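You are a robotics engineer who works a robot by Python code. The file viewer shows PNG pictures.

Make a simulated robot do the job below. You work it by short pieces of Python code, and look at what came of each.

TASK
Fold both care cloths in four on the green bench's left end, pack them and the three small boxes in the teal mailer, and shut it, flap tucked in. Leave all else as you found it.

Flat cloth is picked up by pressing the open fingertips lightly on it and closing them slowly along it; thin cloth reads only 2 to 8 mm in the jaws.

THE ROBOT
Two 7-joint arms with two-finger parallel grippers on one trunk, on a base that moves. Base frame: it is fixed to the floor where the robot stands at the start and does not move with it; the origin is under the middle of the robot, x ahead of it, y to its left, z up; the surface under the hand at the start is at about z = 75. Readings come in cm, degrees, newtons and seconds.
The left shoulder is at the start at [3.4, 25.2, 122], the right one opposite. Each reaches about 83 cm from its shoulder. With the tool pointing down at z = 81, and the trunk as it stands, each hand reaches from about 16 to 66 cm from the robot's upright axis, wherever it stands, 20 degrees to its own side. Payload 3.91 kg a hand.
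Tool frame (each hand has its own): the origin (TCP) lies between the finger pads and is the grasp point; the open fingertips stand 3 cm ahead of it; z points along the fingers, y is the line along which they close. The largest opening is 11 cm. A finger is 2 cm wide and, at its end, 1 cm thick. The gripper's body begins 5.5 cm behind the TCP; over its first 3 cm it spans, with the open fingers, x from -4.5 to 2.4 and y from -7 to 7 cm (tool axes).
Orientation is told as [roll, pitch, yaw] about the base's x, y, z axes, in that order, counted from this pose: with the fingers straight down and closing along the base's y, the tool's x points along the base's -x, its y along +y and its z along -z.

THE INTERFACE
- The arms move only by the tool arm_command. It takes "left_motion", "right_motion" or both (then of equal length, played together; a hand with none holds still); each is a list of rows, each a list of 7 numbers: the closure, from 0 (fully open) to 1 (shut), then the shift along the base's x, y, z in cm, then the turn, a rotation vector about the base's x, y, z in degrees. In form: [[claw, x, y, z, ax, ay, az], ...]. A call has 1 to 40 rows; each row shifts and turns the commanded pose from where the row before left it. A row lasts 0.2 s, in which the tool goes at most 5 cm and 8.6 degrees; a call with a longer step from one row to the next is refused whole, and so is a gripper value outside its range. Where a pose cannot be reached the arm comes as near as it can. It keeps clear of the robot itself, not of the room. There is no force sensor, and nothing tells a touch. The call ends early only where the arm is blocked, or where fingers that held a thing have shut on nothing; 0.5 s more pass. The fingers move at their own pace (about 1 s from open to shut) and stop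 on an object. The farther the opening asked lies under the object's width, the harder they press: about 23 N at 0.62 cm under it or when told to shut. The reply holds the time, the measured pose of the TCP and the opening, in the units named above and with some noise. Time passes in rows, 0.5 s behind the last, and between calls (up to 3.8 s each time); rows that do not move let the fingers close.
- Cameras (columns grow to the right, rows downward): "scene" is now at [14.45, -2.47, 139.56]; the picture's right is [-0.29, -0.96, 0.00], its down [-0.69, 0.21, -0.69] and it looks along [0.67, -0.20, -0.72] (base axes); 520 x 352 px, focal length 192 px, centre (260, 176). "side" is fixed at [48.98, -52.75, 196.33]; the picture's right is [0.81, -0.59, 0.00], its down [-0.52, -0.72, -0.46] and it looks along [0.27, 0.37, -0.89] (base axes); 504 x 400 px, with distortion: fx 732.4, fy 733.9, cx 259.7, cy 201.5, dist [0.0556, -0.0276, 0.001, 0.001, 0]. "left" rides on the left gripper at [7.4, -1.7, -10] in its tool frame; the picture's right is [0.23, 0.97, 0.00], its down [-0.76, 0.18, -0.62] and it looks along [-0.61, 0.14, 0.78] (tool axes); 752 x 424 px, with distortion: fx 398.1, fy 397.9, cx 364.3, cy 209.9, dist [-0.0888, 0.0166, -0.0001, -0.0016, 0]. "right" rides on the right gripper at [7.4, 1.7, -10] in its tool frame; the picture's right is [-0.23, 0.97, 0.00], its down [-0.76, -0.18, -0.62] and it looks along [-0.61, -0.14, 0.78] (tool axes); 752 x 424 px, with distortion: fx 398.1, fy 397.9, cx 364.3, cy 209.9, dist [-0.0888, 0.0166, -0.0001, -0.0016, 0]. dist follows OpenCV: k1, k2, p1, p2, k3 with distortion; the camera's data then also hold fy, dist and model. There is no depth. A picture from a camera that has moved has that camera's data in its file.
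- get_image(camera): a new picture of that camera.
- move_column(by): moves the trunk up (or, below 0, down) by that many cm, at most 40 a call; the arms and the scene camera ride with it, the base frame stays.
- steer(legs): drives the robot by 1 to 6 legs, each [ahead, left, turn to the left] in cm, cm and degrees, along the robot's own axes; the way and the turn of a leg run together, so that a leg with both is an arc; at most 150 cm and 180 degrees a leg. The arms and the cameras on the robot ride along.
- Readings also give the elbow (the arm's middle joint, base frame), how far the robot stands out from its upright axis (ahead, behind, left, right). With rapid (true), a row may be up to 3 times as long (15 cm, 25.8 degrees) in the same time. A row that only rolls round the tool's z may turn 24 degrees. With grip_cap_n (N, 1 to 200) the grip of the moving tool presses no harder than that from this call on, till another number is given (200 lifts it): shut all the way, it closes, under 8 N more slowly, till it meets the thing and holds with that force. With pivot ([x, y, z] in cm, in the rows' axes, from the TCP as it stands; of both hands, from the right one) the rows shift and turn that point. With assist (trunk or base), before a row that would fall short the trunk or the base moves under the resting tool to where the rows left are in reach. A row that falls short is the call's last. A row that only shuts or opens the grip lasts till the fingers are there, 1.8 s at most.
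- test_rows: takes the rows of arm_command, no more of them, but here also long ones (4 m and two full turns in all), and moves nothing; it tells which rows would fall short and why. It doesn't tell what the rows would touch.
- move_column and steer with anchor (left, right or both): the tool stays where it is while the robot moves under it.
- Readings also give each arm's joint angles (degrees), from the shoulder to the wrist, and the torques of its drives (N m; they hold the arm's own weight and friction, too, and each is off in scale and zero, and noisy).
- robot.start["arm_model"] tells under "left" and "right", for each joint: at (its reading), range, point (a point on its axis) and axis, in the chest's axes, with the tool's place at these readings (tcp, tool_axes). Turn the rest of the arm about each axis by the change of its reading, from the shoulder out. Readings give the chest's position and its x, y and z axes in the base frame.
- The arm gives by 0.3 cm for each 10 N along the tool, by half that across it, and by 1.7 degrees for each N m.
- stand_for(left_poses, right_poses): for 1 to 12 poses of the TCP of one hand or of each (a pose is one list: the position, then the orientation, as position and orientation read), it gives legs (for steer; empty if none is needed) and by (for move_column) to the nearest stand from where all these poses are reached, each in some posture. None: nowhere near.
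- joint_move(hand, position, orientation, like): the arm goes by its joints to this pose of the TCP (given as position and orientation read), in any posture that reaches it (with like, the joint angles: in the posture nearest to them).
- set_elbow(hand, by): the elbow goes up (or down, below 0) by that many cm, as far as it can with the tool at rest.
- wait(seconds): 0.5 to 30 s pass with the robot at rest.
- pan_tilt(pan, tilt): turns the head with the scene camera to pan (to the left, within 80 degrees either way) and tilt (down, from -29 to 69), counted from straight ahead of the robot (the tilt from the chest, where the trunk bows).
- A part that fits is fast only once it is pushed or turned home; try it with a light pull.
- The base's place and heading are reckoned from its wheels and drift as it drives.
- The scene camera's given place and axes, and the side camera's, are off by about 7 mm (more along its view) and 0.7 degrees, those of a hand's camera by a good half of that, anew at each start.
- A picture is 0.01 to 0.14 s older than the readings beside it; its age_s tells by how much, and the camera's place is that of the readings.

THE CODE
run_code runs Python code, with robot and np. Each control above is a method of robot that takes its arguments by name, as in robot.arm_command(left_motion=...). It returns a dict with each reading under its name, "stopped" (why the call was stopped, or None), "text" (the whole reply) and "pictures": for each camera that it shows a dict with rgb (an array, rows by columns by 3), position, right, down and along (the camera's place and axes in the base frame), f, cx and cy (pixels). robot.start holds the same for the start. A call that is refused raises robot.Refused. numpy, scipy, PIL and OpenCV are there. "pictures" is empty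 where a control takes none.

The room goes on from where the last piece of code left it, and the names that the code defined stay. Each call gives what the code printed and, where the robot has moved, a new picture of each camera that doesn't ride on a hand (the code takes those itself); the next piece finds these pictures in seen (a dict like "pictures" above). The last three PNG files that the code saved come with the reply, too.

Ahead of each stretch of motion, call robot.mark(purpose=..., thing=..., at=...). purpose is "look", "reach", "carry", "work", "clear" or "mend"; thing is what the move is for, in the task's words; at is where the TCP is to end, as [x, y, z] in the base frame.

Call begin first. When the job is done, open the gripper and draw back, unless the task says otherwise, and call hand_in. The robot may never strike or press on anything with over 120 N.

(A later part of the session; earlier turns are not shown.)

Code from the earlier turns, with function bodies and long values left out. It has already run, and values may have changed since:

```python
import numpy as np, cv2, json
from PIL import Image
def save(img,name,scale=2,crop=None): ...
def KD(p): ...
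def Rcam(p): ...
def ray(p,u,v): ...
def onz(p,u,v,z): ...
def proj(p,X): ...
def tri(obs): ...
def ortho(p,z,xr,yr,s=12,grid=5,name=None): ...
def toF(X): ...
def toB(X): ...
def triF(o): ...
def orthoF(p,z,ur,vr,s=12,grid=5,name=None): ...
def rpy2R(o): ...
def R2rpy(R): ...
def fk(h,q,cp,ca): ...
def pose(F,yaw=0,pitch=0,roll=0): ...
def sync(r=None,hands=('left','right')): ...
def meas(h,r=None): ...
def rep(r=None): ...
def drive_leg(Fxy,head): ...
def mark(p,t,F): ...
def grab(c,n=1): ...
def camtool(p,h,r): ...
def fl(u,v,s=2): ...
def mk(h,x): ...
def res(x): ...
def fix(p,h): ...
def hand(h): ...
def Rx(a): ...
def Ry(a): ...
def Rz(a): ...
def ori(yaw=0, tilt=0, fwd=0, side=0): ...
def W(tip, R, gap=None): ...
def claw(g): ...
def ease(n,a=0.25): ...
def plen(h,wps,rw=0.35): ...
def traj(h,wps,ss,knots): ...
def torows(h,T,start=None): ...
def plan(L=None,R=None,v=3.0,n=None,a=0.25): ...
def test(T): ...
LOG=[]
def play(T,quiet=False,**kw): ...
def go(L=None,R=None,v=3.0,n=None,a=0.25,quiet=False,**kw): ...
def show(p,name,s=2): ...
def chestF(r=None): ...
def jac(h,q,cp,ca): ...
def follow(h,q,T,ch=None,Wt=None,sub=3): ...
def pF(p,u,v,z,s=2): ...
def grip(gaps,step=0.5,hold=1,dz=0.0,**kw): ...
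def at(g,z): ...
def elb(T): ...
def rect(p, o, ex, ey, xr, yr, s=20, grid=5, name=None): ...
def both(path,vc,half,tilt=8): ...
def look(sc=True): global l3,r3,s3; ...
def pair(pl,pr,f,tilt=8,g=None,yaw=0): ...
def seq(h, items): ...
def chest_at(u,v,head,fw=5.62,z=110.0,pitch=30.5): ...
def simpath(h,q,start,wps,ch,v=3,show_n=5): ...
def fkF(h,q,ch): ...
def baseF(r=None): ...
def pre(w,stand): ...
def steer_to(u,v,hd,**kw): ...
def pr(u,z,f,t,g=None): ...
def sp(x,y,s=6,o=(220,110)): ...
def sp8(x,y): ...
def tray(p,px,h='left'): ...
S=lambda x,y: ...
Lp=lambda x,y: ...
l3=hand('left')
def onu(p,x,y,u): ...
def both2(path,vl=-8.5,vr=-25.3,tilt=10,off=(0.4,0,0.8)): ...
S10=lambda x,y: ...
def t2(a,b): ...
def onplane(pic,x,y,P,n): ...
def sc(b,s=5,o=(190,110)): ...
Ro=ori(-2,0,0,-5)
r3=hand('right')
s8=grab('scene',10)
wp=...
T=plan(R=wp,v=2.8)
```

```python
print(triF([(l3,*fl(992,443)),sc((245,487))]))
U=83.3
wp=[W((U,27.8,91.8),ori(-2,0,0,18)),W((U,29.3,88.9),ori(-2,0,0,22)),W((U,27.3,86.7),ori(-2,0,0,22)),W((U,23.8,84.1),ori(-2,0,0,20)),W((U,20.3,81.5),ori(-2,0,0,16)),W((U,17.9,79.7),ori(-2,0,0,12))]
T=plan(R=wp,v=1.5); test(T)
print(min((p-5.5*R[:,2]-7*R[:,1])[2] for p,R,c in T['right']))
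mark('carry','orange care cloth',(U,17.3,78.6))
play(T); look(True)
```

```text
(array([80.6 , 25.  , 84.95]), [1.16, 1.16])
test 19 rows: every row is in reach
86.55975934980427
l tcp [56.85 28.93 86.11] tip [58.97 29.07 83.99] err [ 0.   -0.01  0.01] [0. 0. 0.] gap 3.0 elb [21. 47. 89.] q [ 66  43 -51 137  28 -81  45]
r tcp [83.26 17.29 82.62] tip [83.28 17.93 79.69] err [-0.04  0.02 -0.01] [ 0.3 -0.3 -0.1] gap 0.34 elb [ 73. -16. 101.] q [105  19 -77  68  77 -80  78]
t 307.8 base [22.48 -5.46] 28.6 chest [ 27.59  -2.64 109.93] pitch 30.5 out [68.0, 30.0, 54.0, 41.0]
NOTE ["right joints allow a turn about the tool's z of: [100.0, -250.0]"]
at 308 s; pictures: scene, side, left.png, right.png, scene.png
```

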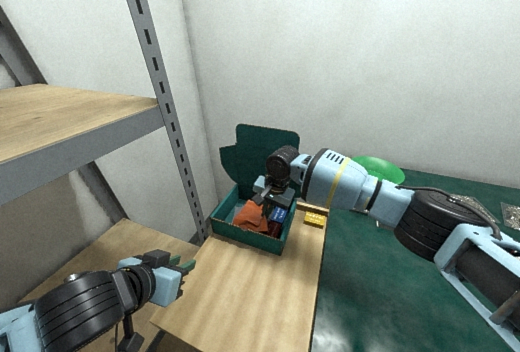

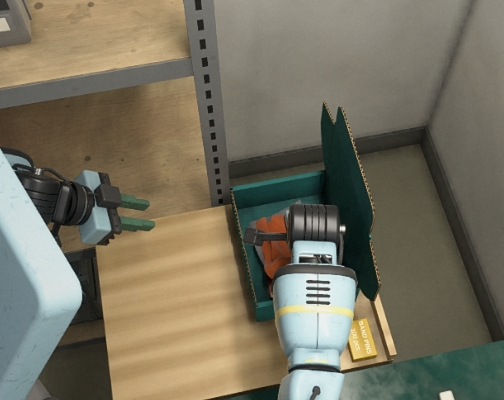

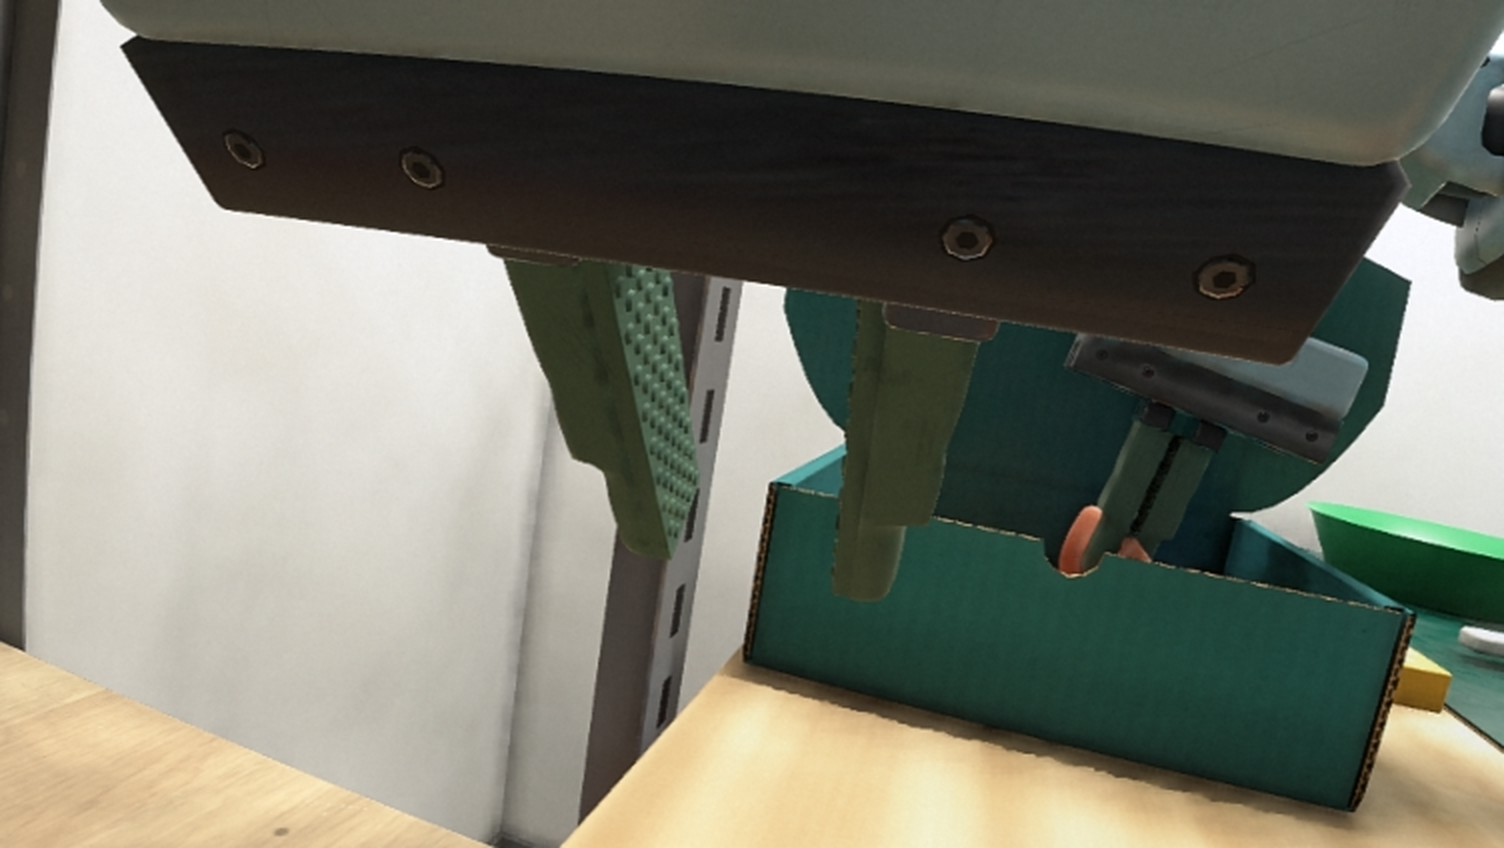

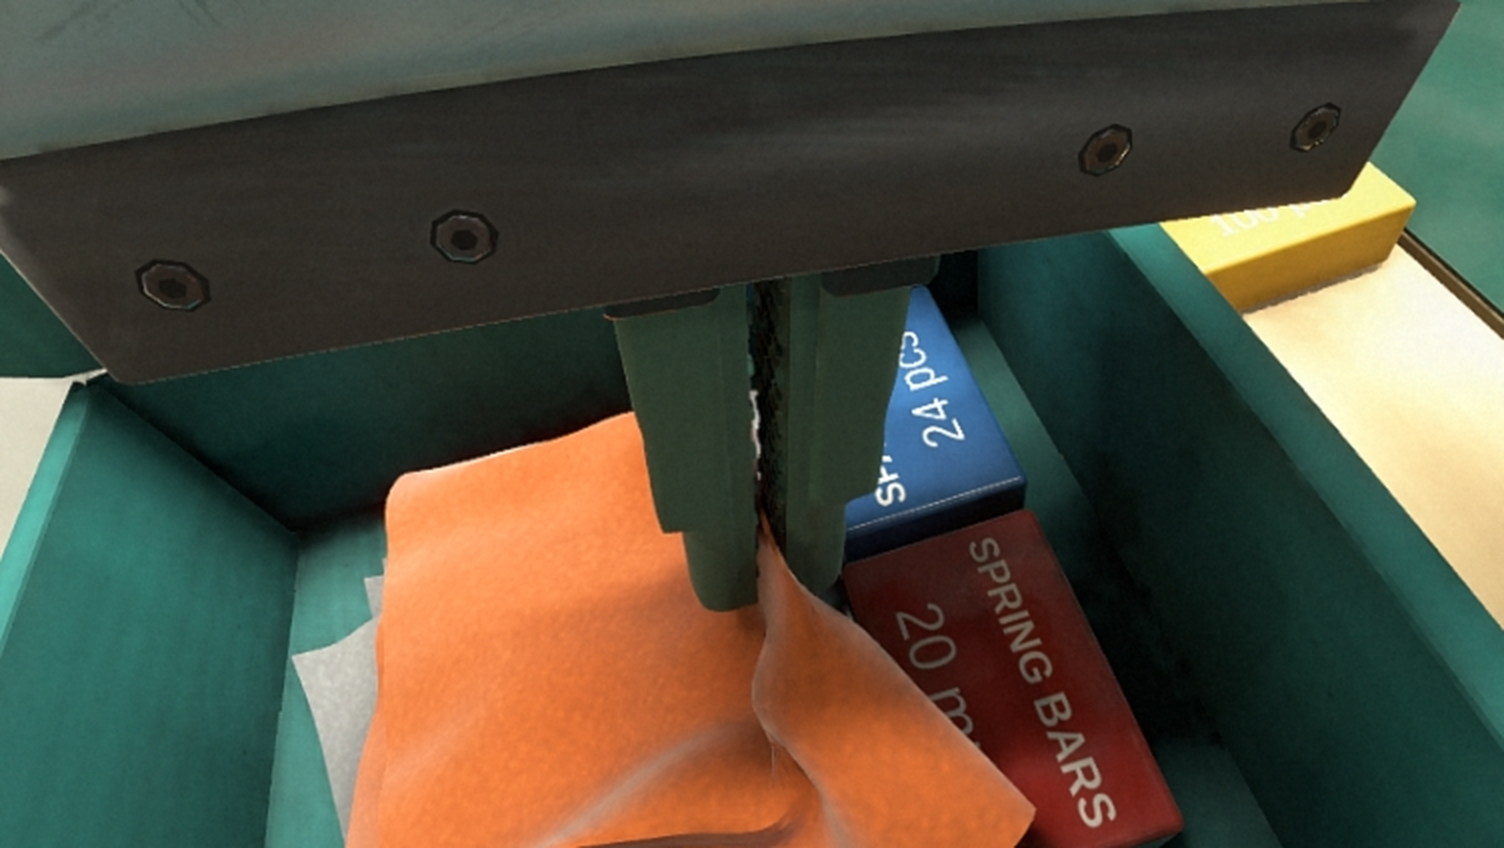

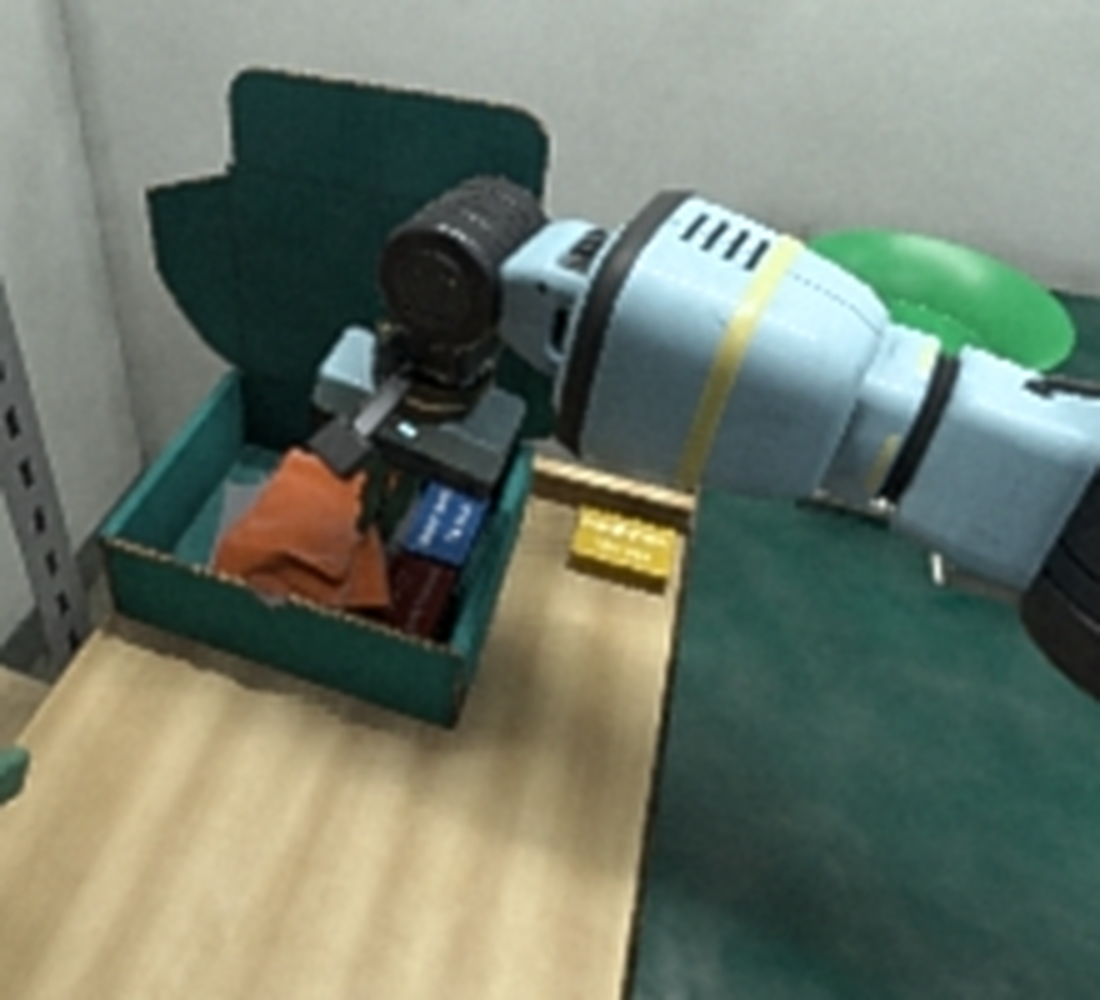

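```python
print('far-left corner',triF([(r3,*fl(400,478)),sc((295,450))]), triF([(r3,*fl(400,478)),(l3,*fl(1092,507))]),triF([sc((295,450)),(l3,*fl(1092,507))]))
print('near right corner',triF([(r3,*fl(1033,815)),sc((388,603))]))
for u in (76,78,80,82,84,86,88,90): print(u,onu(l3,*fl(1092,507),u).round(1))
s8=grab('scene',10); save(s8['rgb'],'scene.png',12,(220,185,300,245))
sd=grab('side',5); save(sd['rgb'],'side.png',8,(225,170,345,310))
save(np.array(Image.open('left.png')),'l2.png',3,(980,400,1280,640))
```

```text
far-left corner (array([92.7 , 28.24, 76.37]), [1.11, 1.11]) (array([82.79, 20.37, 83.46]), [2.04, 2.04]) (array([83.47, 21.52, 84.11]), [3.45, 3.45])
near right corner (array([77.43, 15.52, 82.86]), [0.1, 0.1])
76 [76.  20.1 83. ]
78 [78.  19.7 82.7]
80 [80.  19.4 82.4]
82 [82.  19.  82.1]
84 [84.  18.6 81.8]
86 [86.  18.3 81.5]
88 [88.  17.9 81.2]
90 [90.  17.5 80.9]
at 308 s; pictures: scene.png, side.png, l2.png
```

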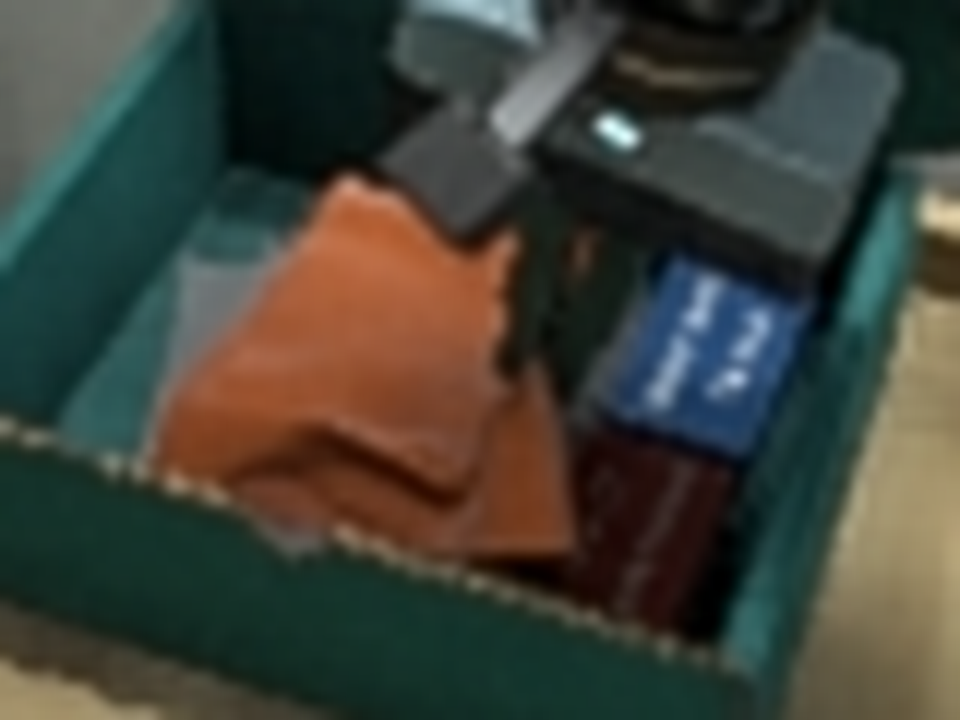

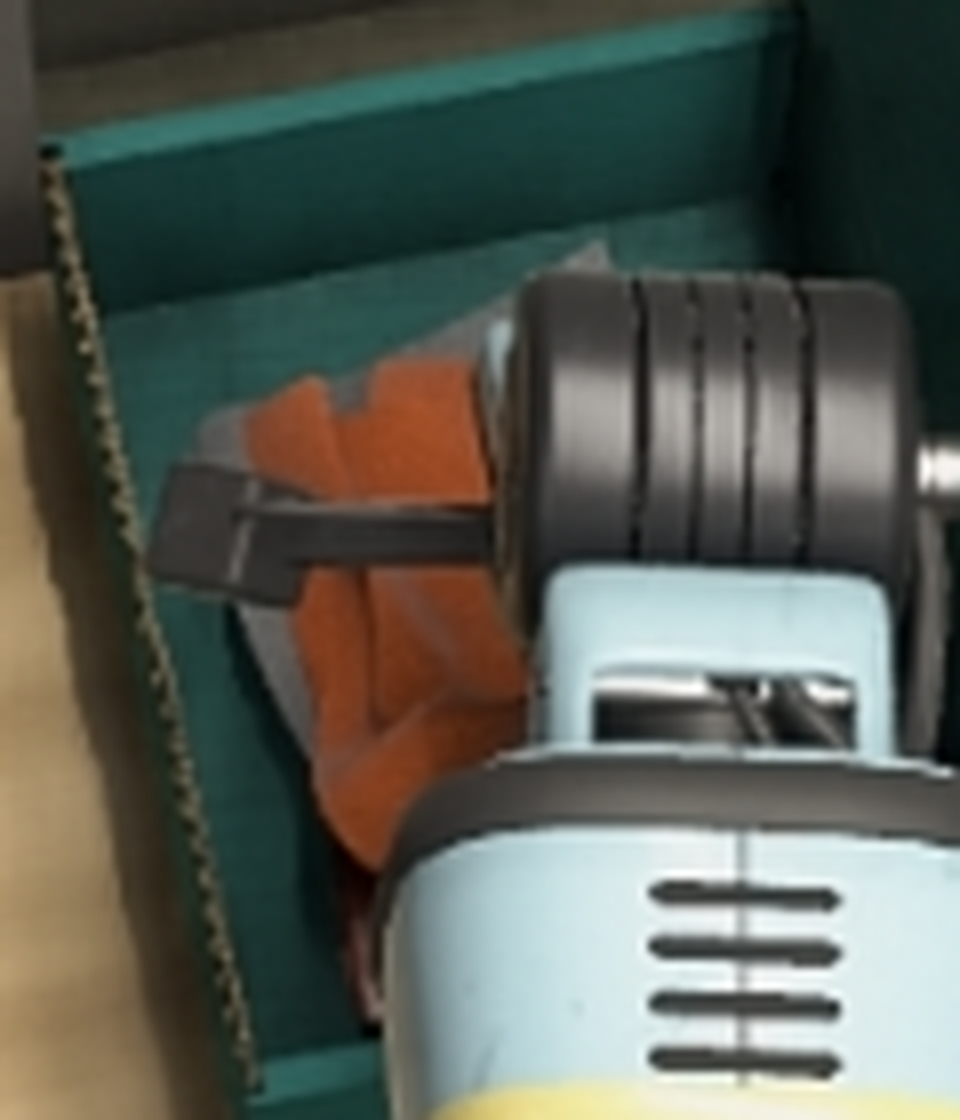

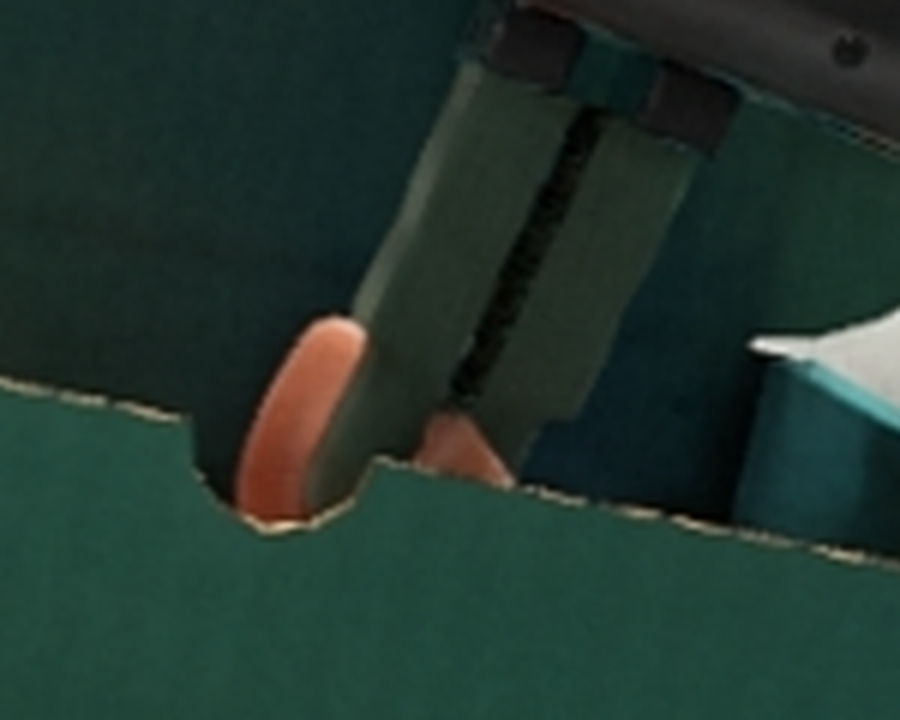

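```python
R1=ori(-2,0,0,9)
play({'right':seq('right',[((83.2,16.9,78.7),R1,None,3)])},quiet=True)
mark('clear','orange care cloth',(82.6,16.3,85))
play({'right':seq('right',[((83.2,16.3,78.9),R1,2.4,4),((83.2,16.2,80.3),R1,2.6,2),((82.6,16.2,85),ori(-2,0,0,6),2.6,3)])})
look(True)
```

```text
NOTE ["right joints allow a turn about the tool's z of: [100.0, -250.0]"]
l tcp [56.84 28.95 86.1 ] tip [58.96 29.09 83.98] err [-0.    0.01  0.  ] [0. 0. 0.] gap 3.0 elb [21. 47. 89.] q [ 66  43 -51 137  28 -81  45]
r tcp [82.62 15.98 87.97] tip [82.62 16.29 84.99] err [ 0.02  0.09 -0.01] [-0.1  0.1 -0.2] gap 2.42 elb [ 73. -15. 104.] q [111  19 -77  69  80 -90  80]
t 311.2 base [22.48 -5.46] 28.6 chest [ 27.56  -2.61 109.96] pitch 30.5 out [67.0, 30.0, 54.0, 41.0]
NOTE ["right joints allow a turn about the tool's z of: [90.0, -250.0]"]
at 311 s; pictures: scene, side, left.png, right.png, scene.png
```

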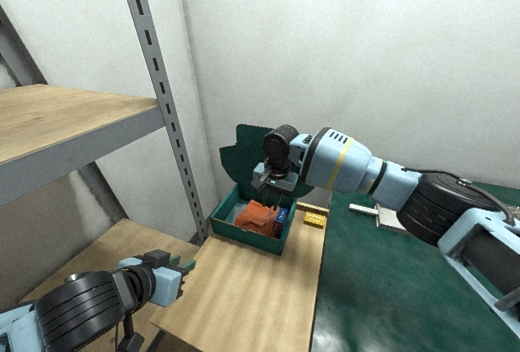

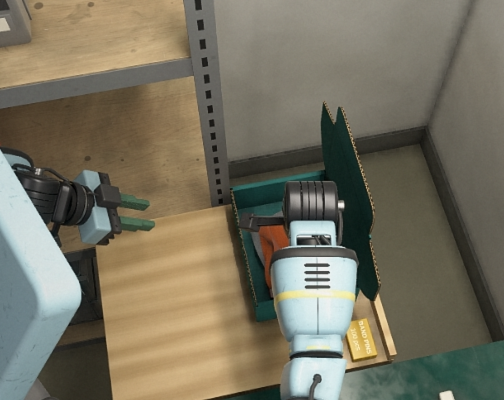

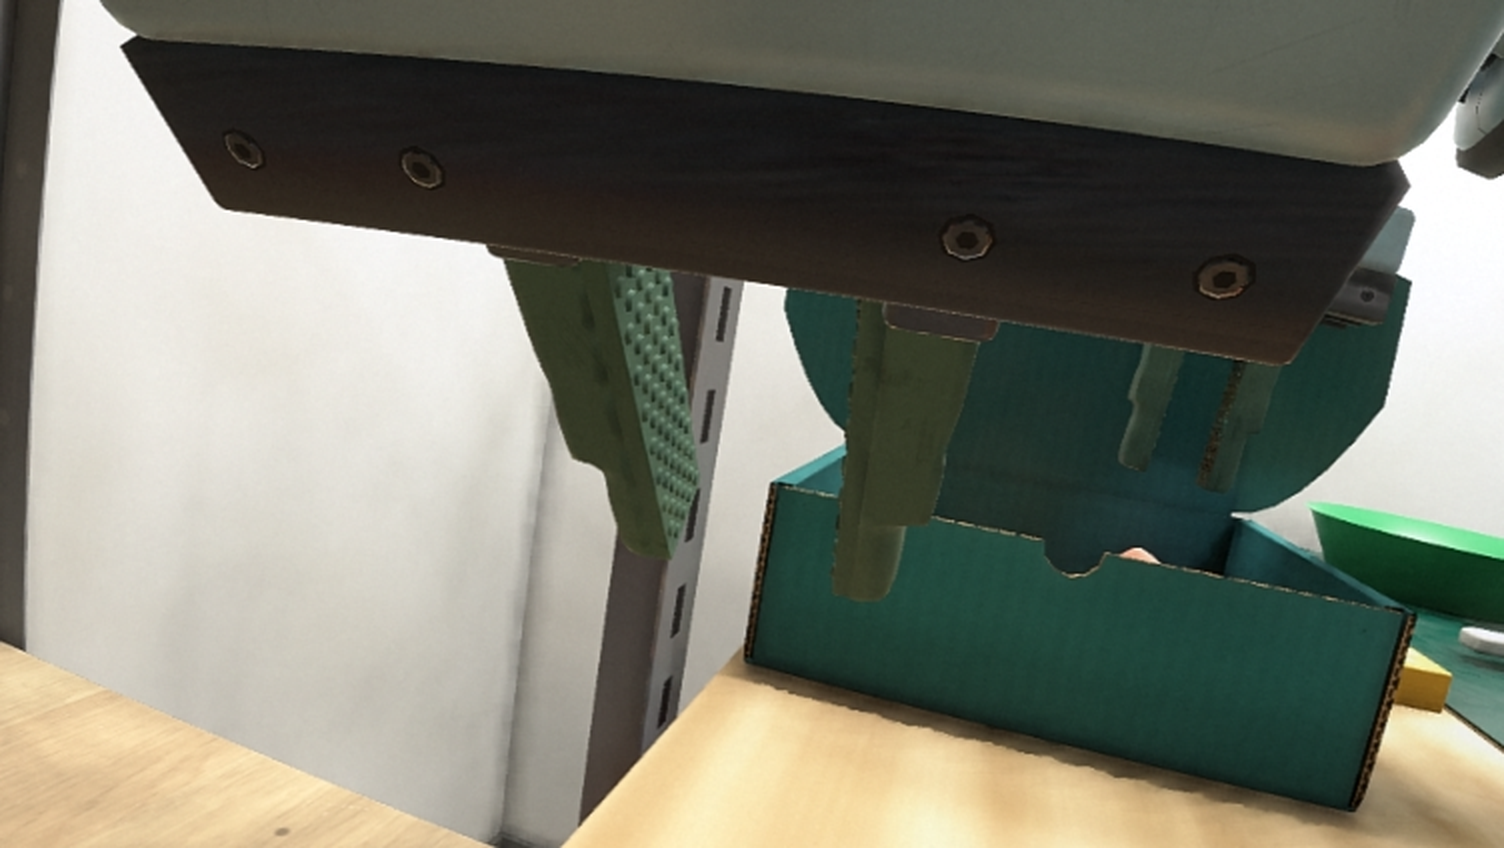

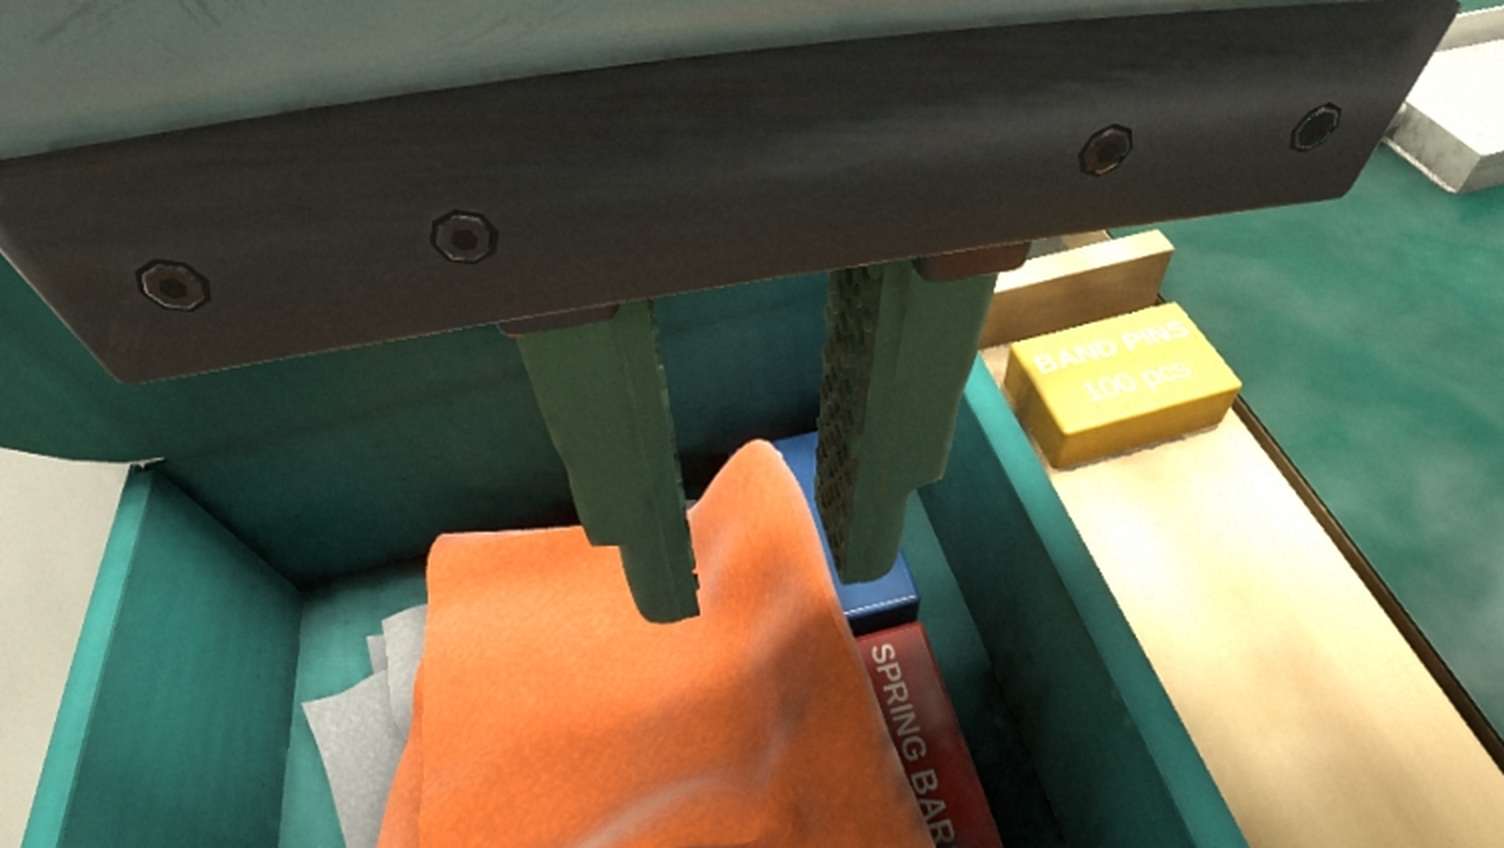

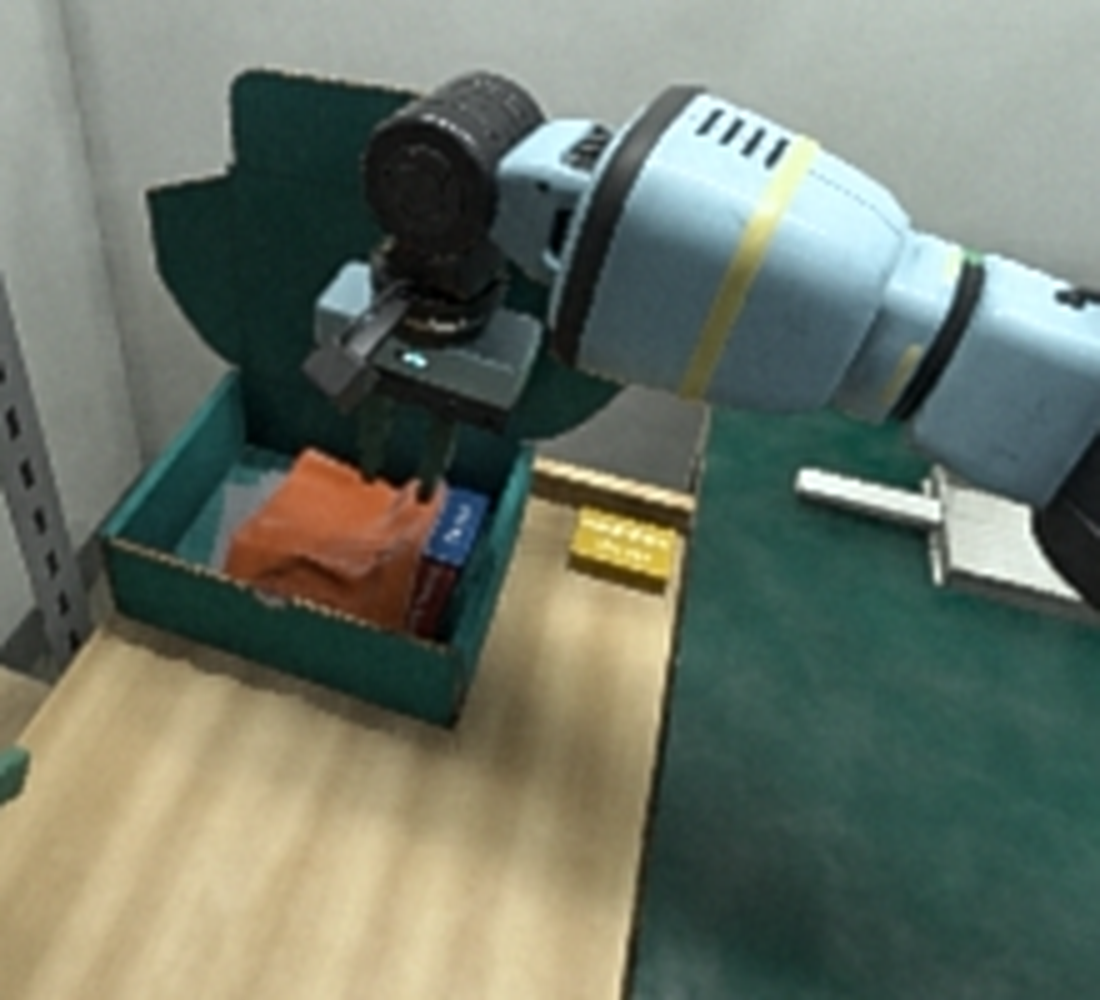

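```python
print('yellow',[pF(r3,*p,77.4).round(2) for p in [(1009,344),(1177,303),(1242,385),(1062,432)]])
print('peak',triF([(r3,*fl(757,440)),(l3,*fl(1136,548))]))
print('orange',[pF(r3,*p,78).round(1) for p in [(435,537),(420,845),(378,845),(930,845)]])
rB=r3
Ry_=ori(-1,25)
wp=[W((83,9,86.2),ori(-1,13,0,2),5.5),W((85.8,3.2,84.2),Ry_,7.6),W((88.2,2.8,79.3),Ry_,7.6)]
T=plan(R=wp,v=2.8); test(T)
print('max u of body', max((p-5.5*R[:,2]-4.5*R[:,0])[0] for p,R,c in T['right']))
mark('reach','yellow small box',(89.5,2.8,76.1))
play(T); look(False); orthoF(r3,77.4,(80,98),(-4,14),35,1,'o1.png')
```

```text
yellow [array([91.87,  5.99, 77.4 ]), array([91.66, -0.32, 77.4 ]), array([87.71, -0.22, 77.4 ]), array([87.94,  6.06, 77.4 ])]
peak (array([89.38, 15.13, 79.25]), [0.17, 0.17])
orange [array([90.1, 25.5, 78. ]), array([81.3, 26. , 78. ]), array([81.6, 27.1, 78. ]), array([78.1, 14.3, 78. ])]
test 9 rows: every row is in reach
max u of body 88.68605577694325
l tcp [56.86 28.94 86.11] tip [58.98 29.08 83.99] err [0.01 0.   0.01] [0. 0. 0.] gap 3.0 elb [21. 47. 89.] q [ 66  43 -51 137  28 -81  45]
r tcp [86.91  2.9  81.9 ] tip [88.19  2.86 79.18] err [-0.02  0.07 -0.12] [-0.3 -0.1  0.1] gap 7.6 elb [ 74. -27. 103.] q [108  39 -89  96  54 -84  90]
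t 313.4 base [22.48 -5.46] 28.6 chest [ 27.58  -2.61 109.92] pitch 30.5 out [64.0, 30.0, 54.0, 50.0]
NOTE ["right joints allow a turn about the tool's z of: [150.0, -270.0]"]
at 313 s; pictures: scene, side, left.png, right.png, o1.png
```

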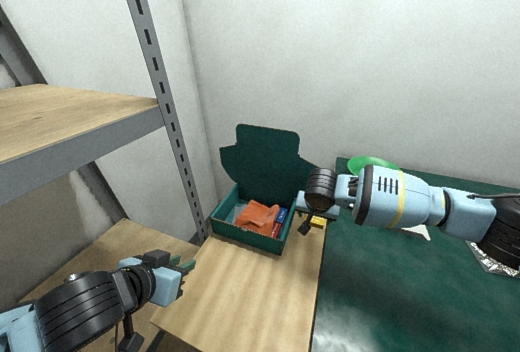

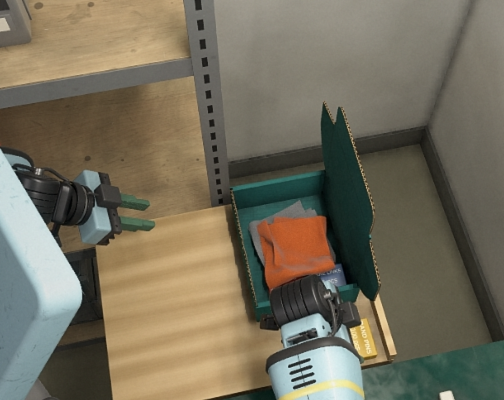

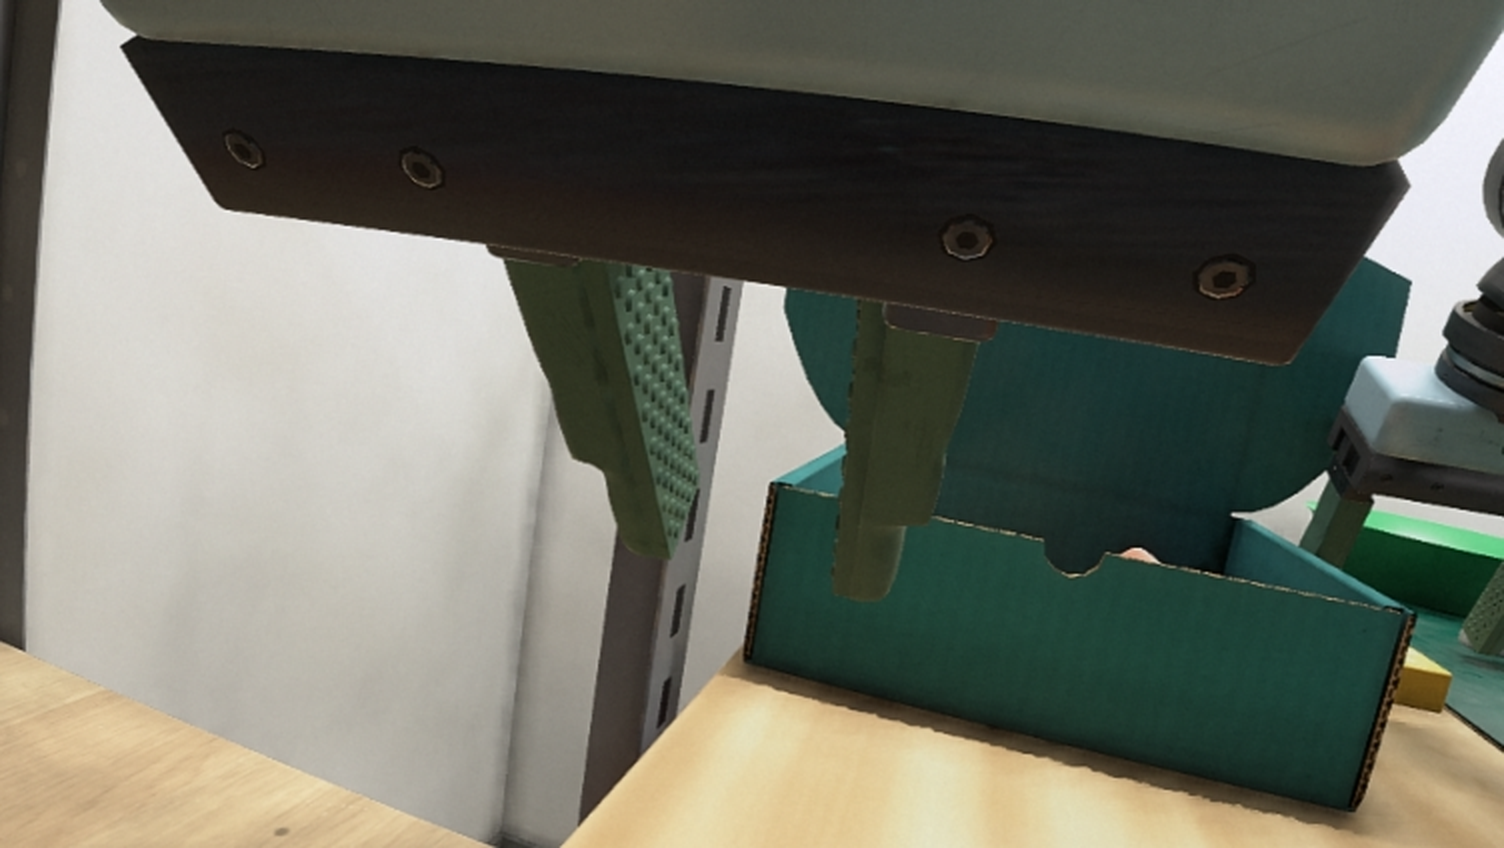

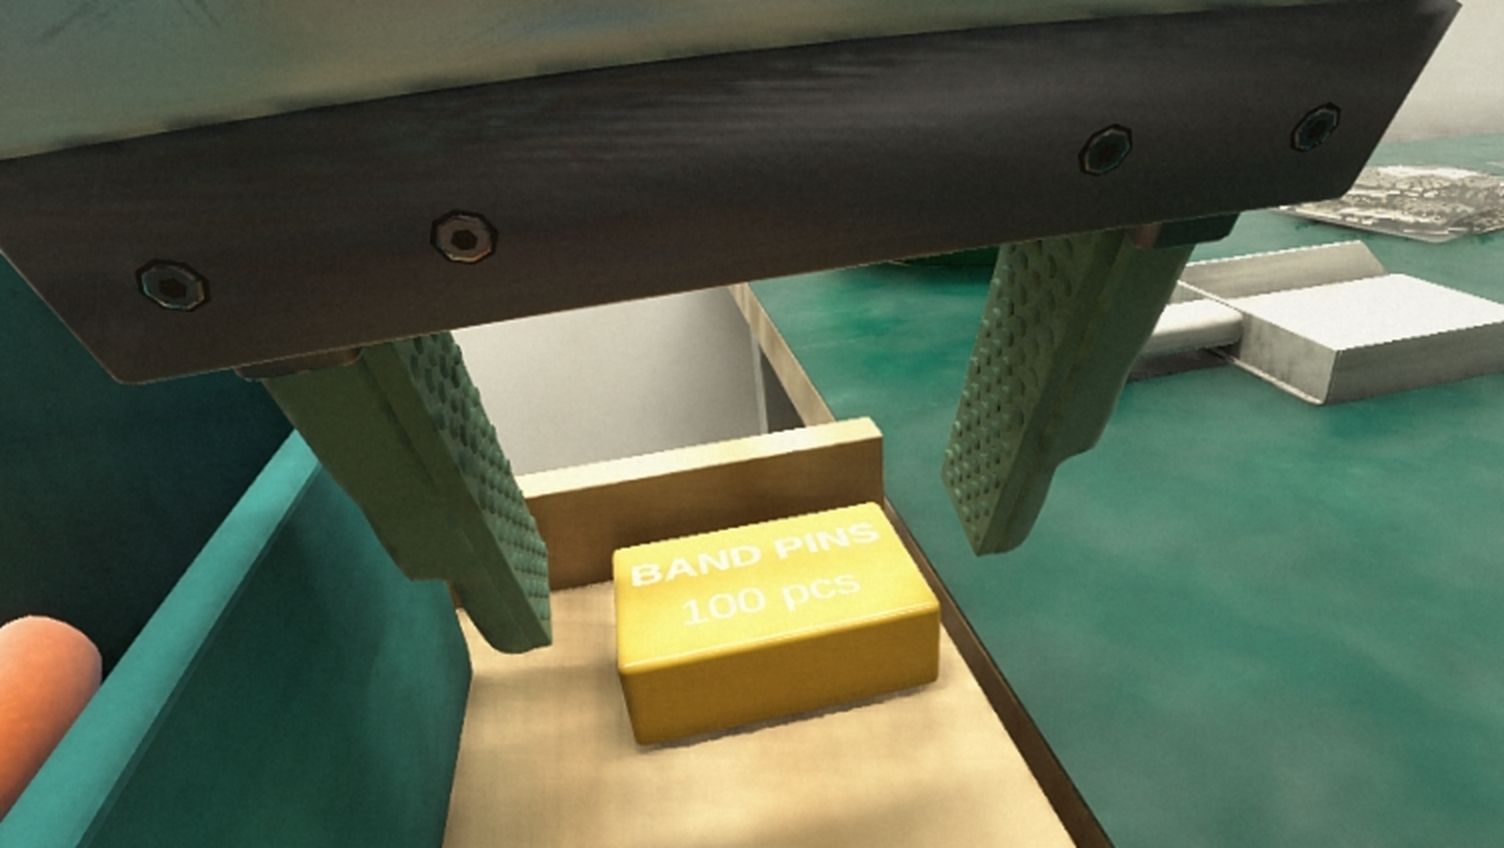

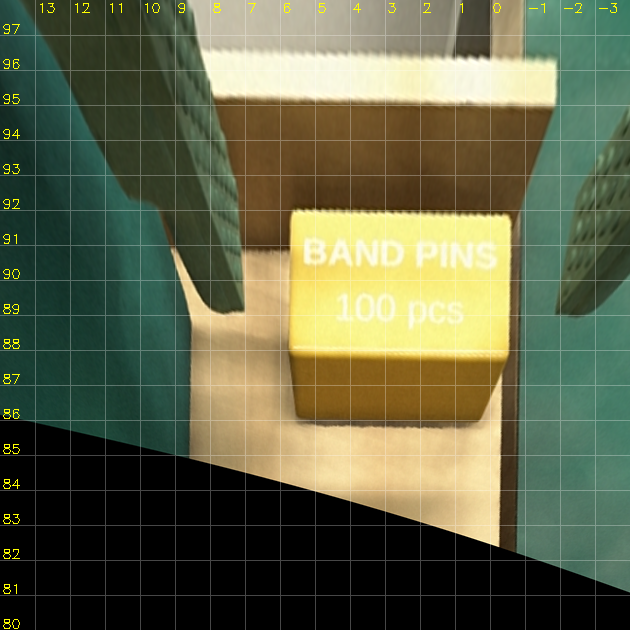

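```python
play({'right':seq('right',[((89.1,2.62,77.6),Ry_,7.5,1),((89.8,2.6,76.15),Ry_,7.4,2)])},quiet=True)
r=play({'right':seq('right',[((89.8,2.6,76.15),Ry_,0,1)])},grip_cap_n=8)
g=r['right_finger_gap']
if 5.7<g<6.8:
    mark('carry','yellow small box',(85.5,21.3,78.4))
    Rp=ori(-2,25)
    wp=[W((88.3,2.6,79.8),Ry_),W((85.8,4.5,85.2),Ry_),W((84.5,14,86),Rp),W((84.6,20.6,84.6),Rp),W((85.2,21.2,81.2),Rp)]
    T=plan(R=wp,v=2.8); test(T); play(T)
look(True)
```

```text
NOTE ["right joints allow a turn about the tool's z of: [150.0, -270.0]"]
l tcp [56.85 28.94 86.1 ] tip [58.97 29.08 83.98] err [0. 0. 0.] [0. 0. 0.] gap 3.0 elb [21. 47. 89.] q [ 66  43 -51 137  28 -81  45]
r tcp [88.53  2.68 78.85] tip [89.8   2.65 76.13] err [-0.    0.06 -0.02] [-0.3 -0.1 -0. ] gap 6.43 elb [ 74. -27. 102.] q [106  38 -91  91  53 -79  88]
t 315.7 base [22.48 -5.46] 28.6 chest [ 27.57  -2.61 109.92] pitch 30.5 out [65.0, 30.0, 54.0, 50.0]
NOTE ["right joints allow a turn about the tool's z of: [150.0, -270.0]"]
test 14 rows: every row is in reach
l tcp [56.86 28.93 86.11] tip [58.98 29.08 83.99] err [ 0.01 -0.01  0.01] [0. 0. 0.] gap 3.0 elb [21. 47. 89.] q [ 66  43 -51 137  28 -81  45]
r tcp [84.02 21.3  83.85] tip [85.28 21.25 81.13] err [ 0.08  0.05 -0.07] [-0.2  0.1  0. ] gap 6.4 elb [ 70.  -9. 104.] q [111   6 -89  63  57 -86  89]
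t 319.0 base [22.48 -5.46] 28.6 chest [ 27.58  -2.62 109.93] pitch 30.5 out [70.0, 30.0, 54.0, 33.0]
NOTE ["right joints allow a turn about the tool's z of: [120.0, -260.0]"]
at 319 s; pictures: scene, side, left.png, right.png, scene.png
```

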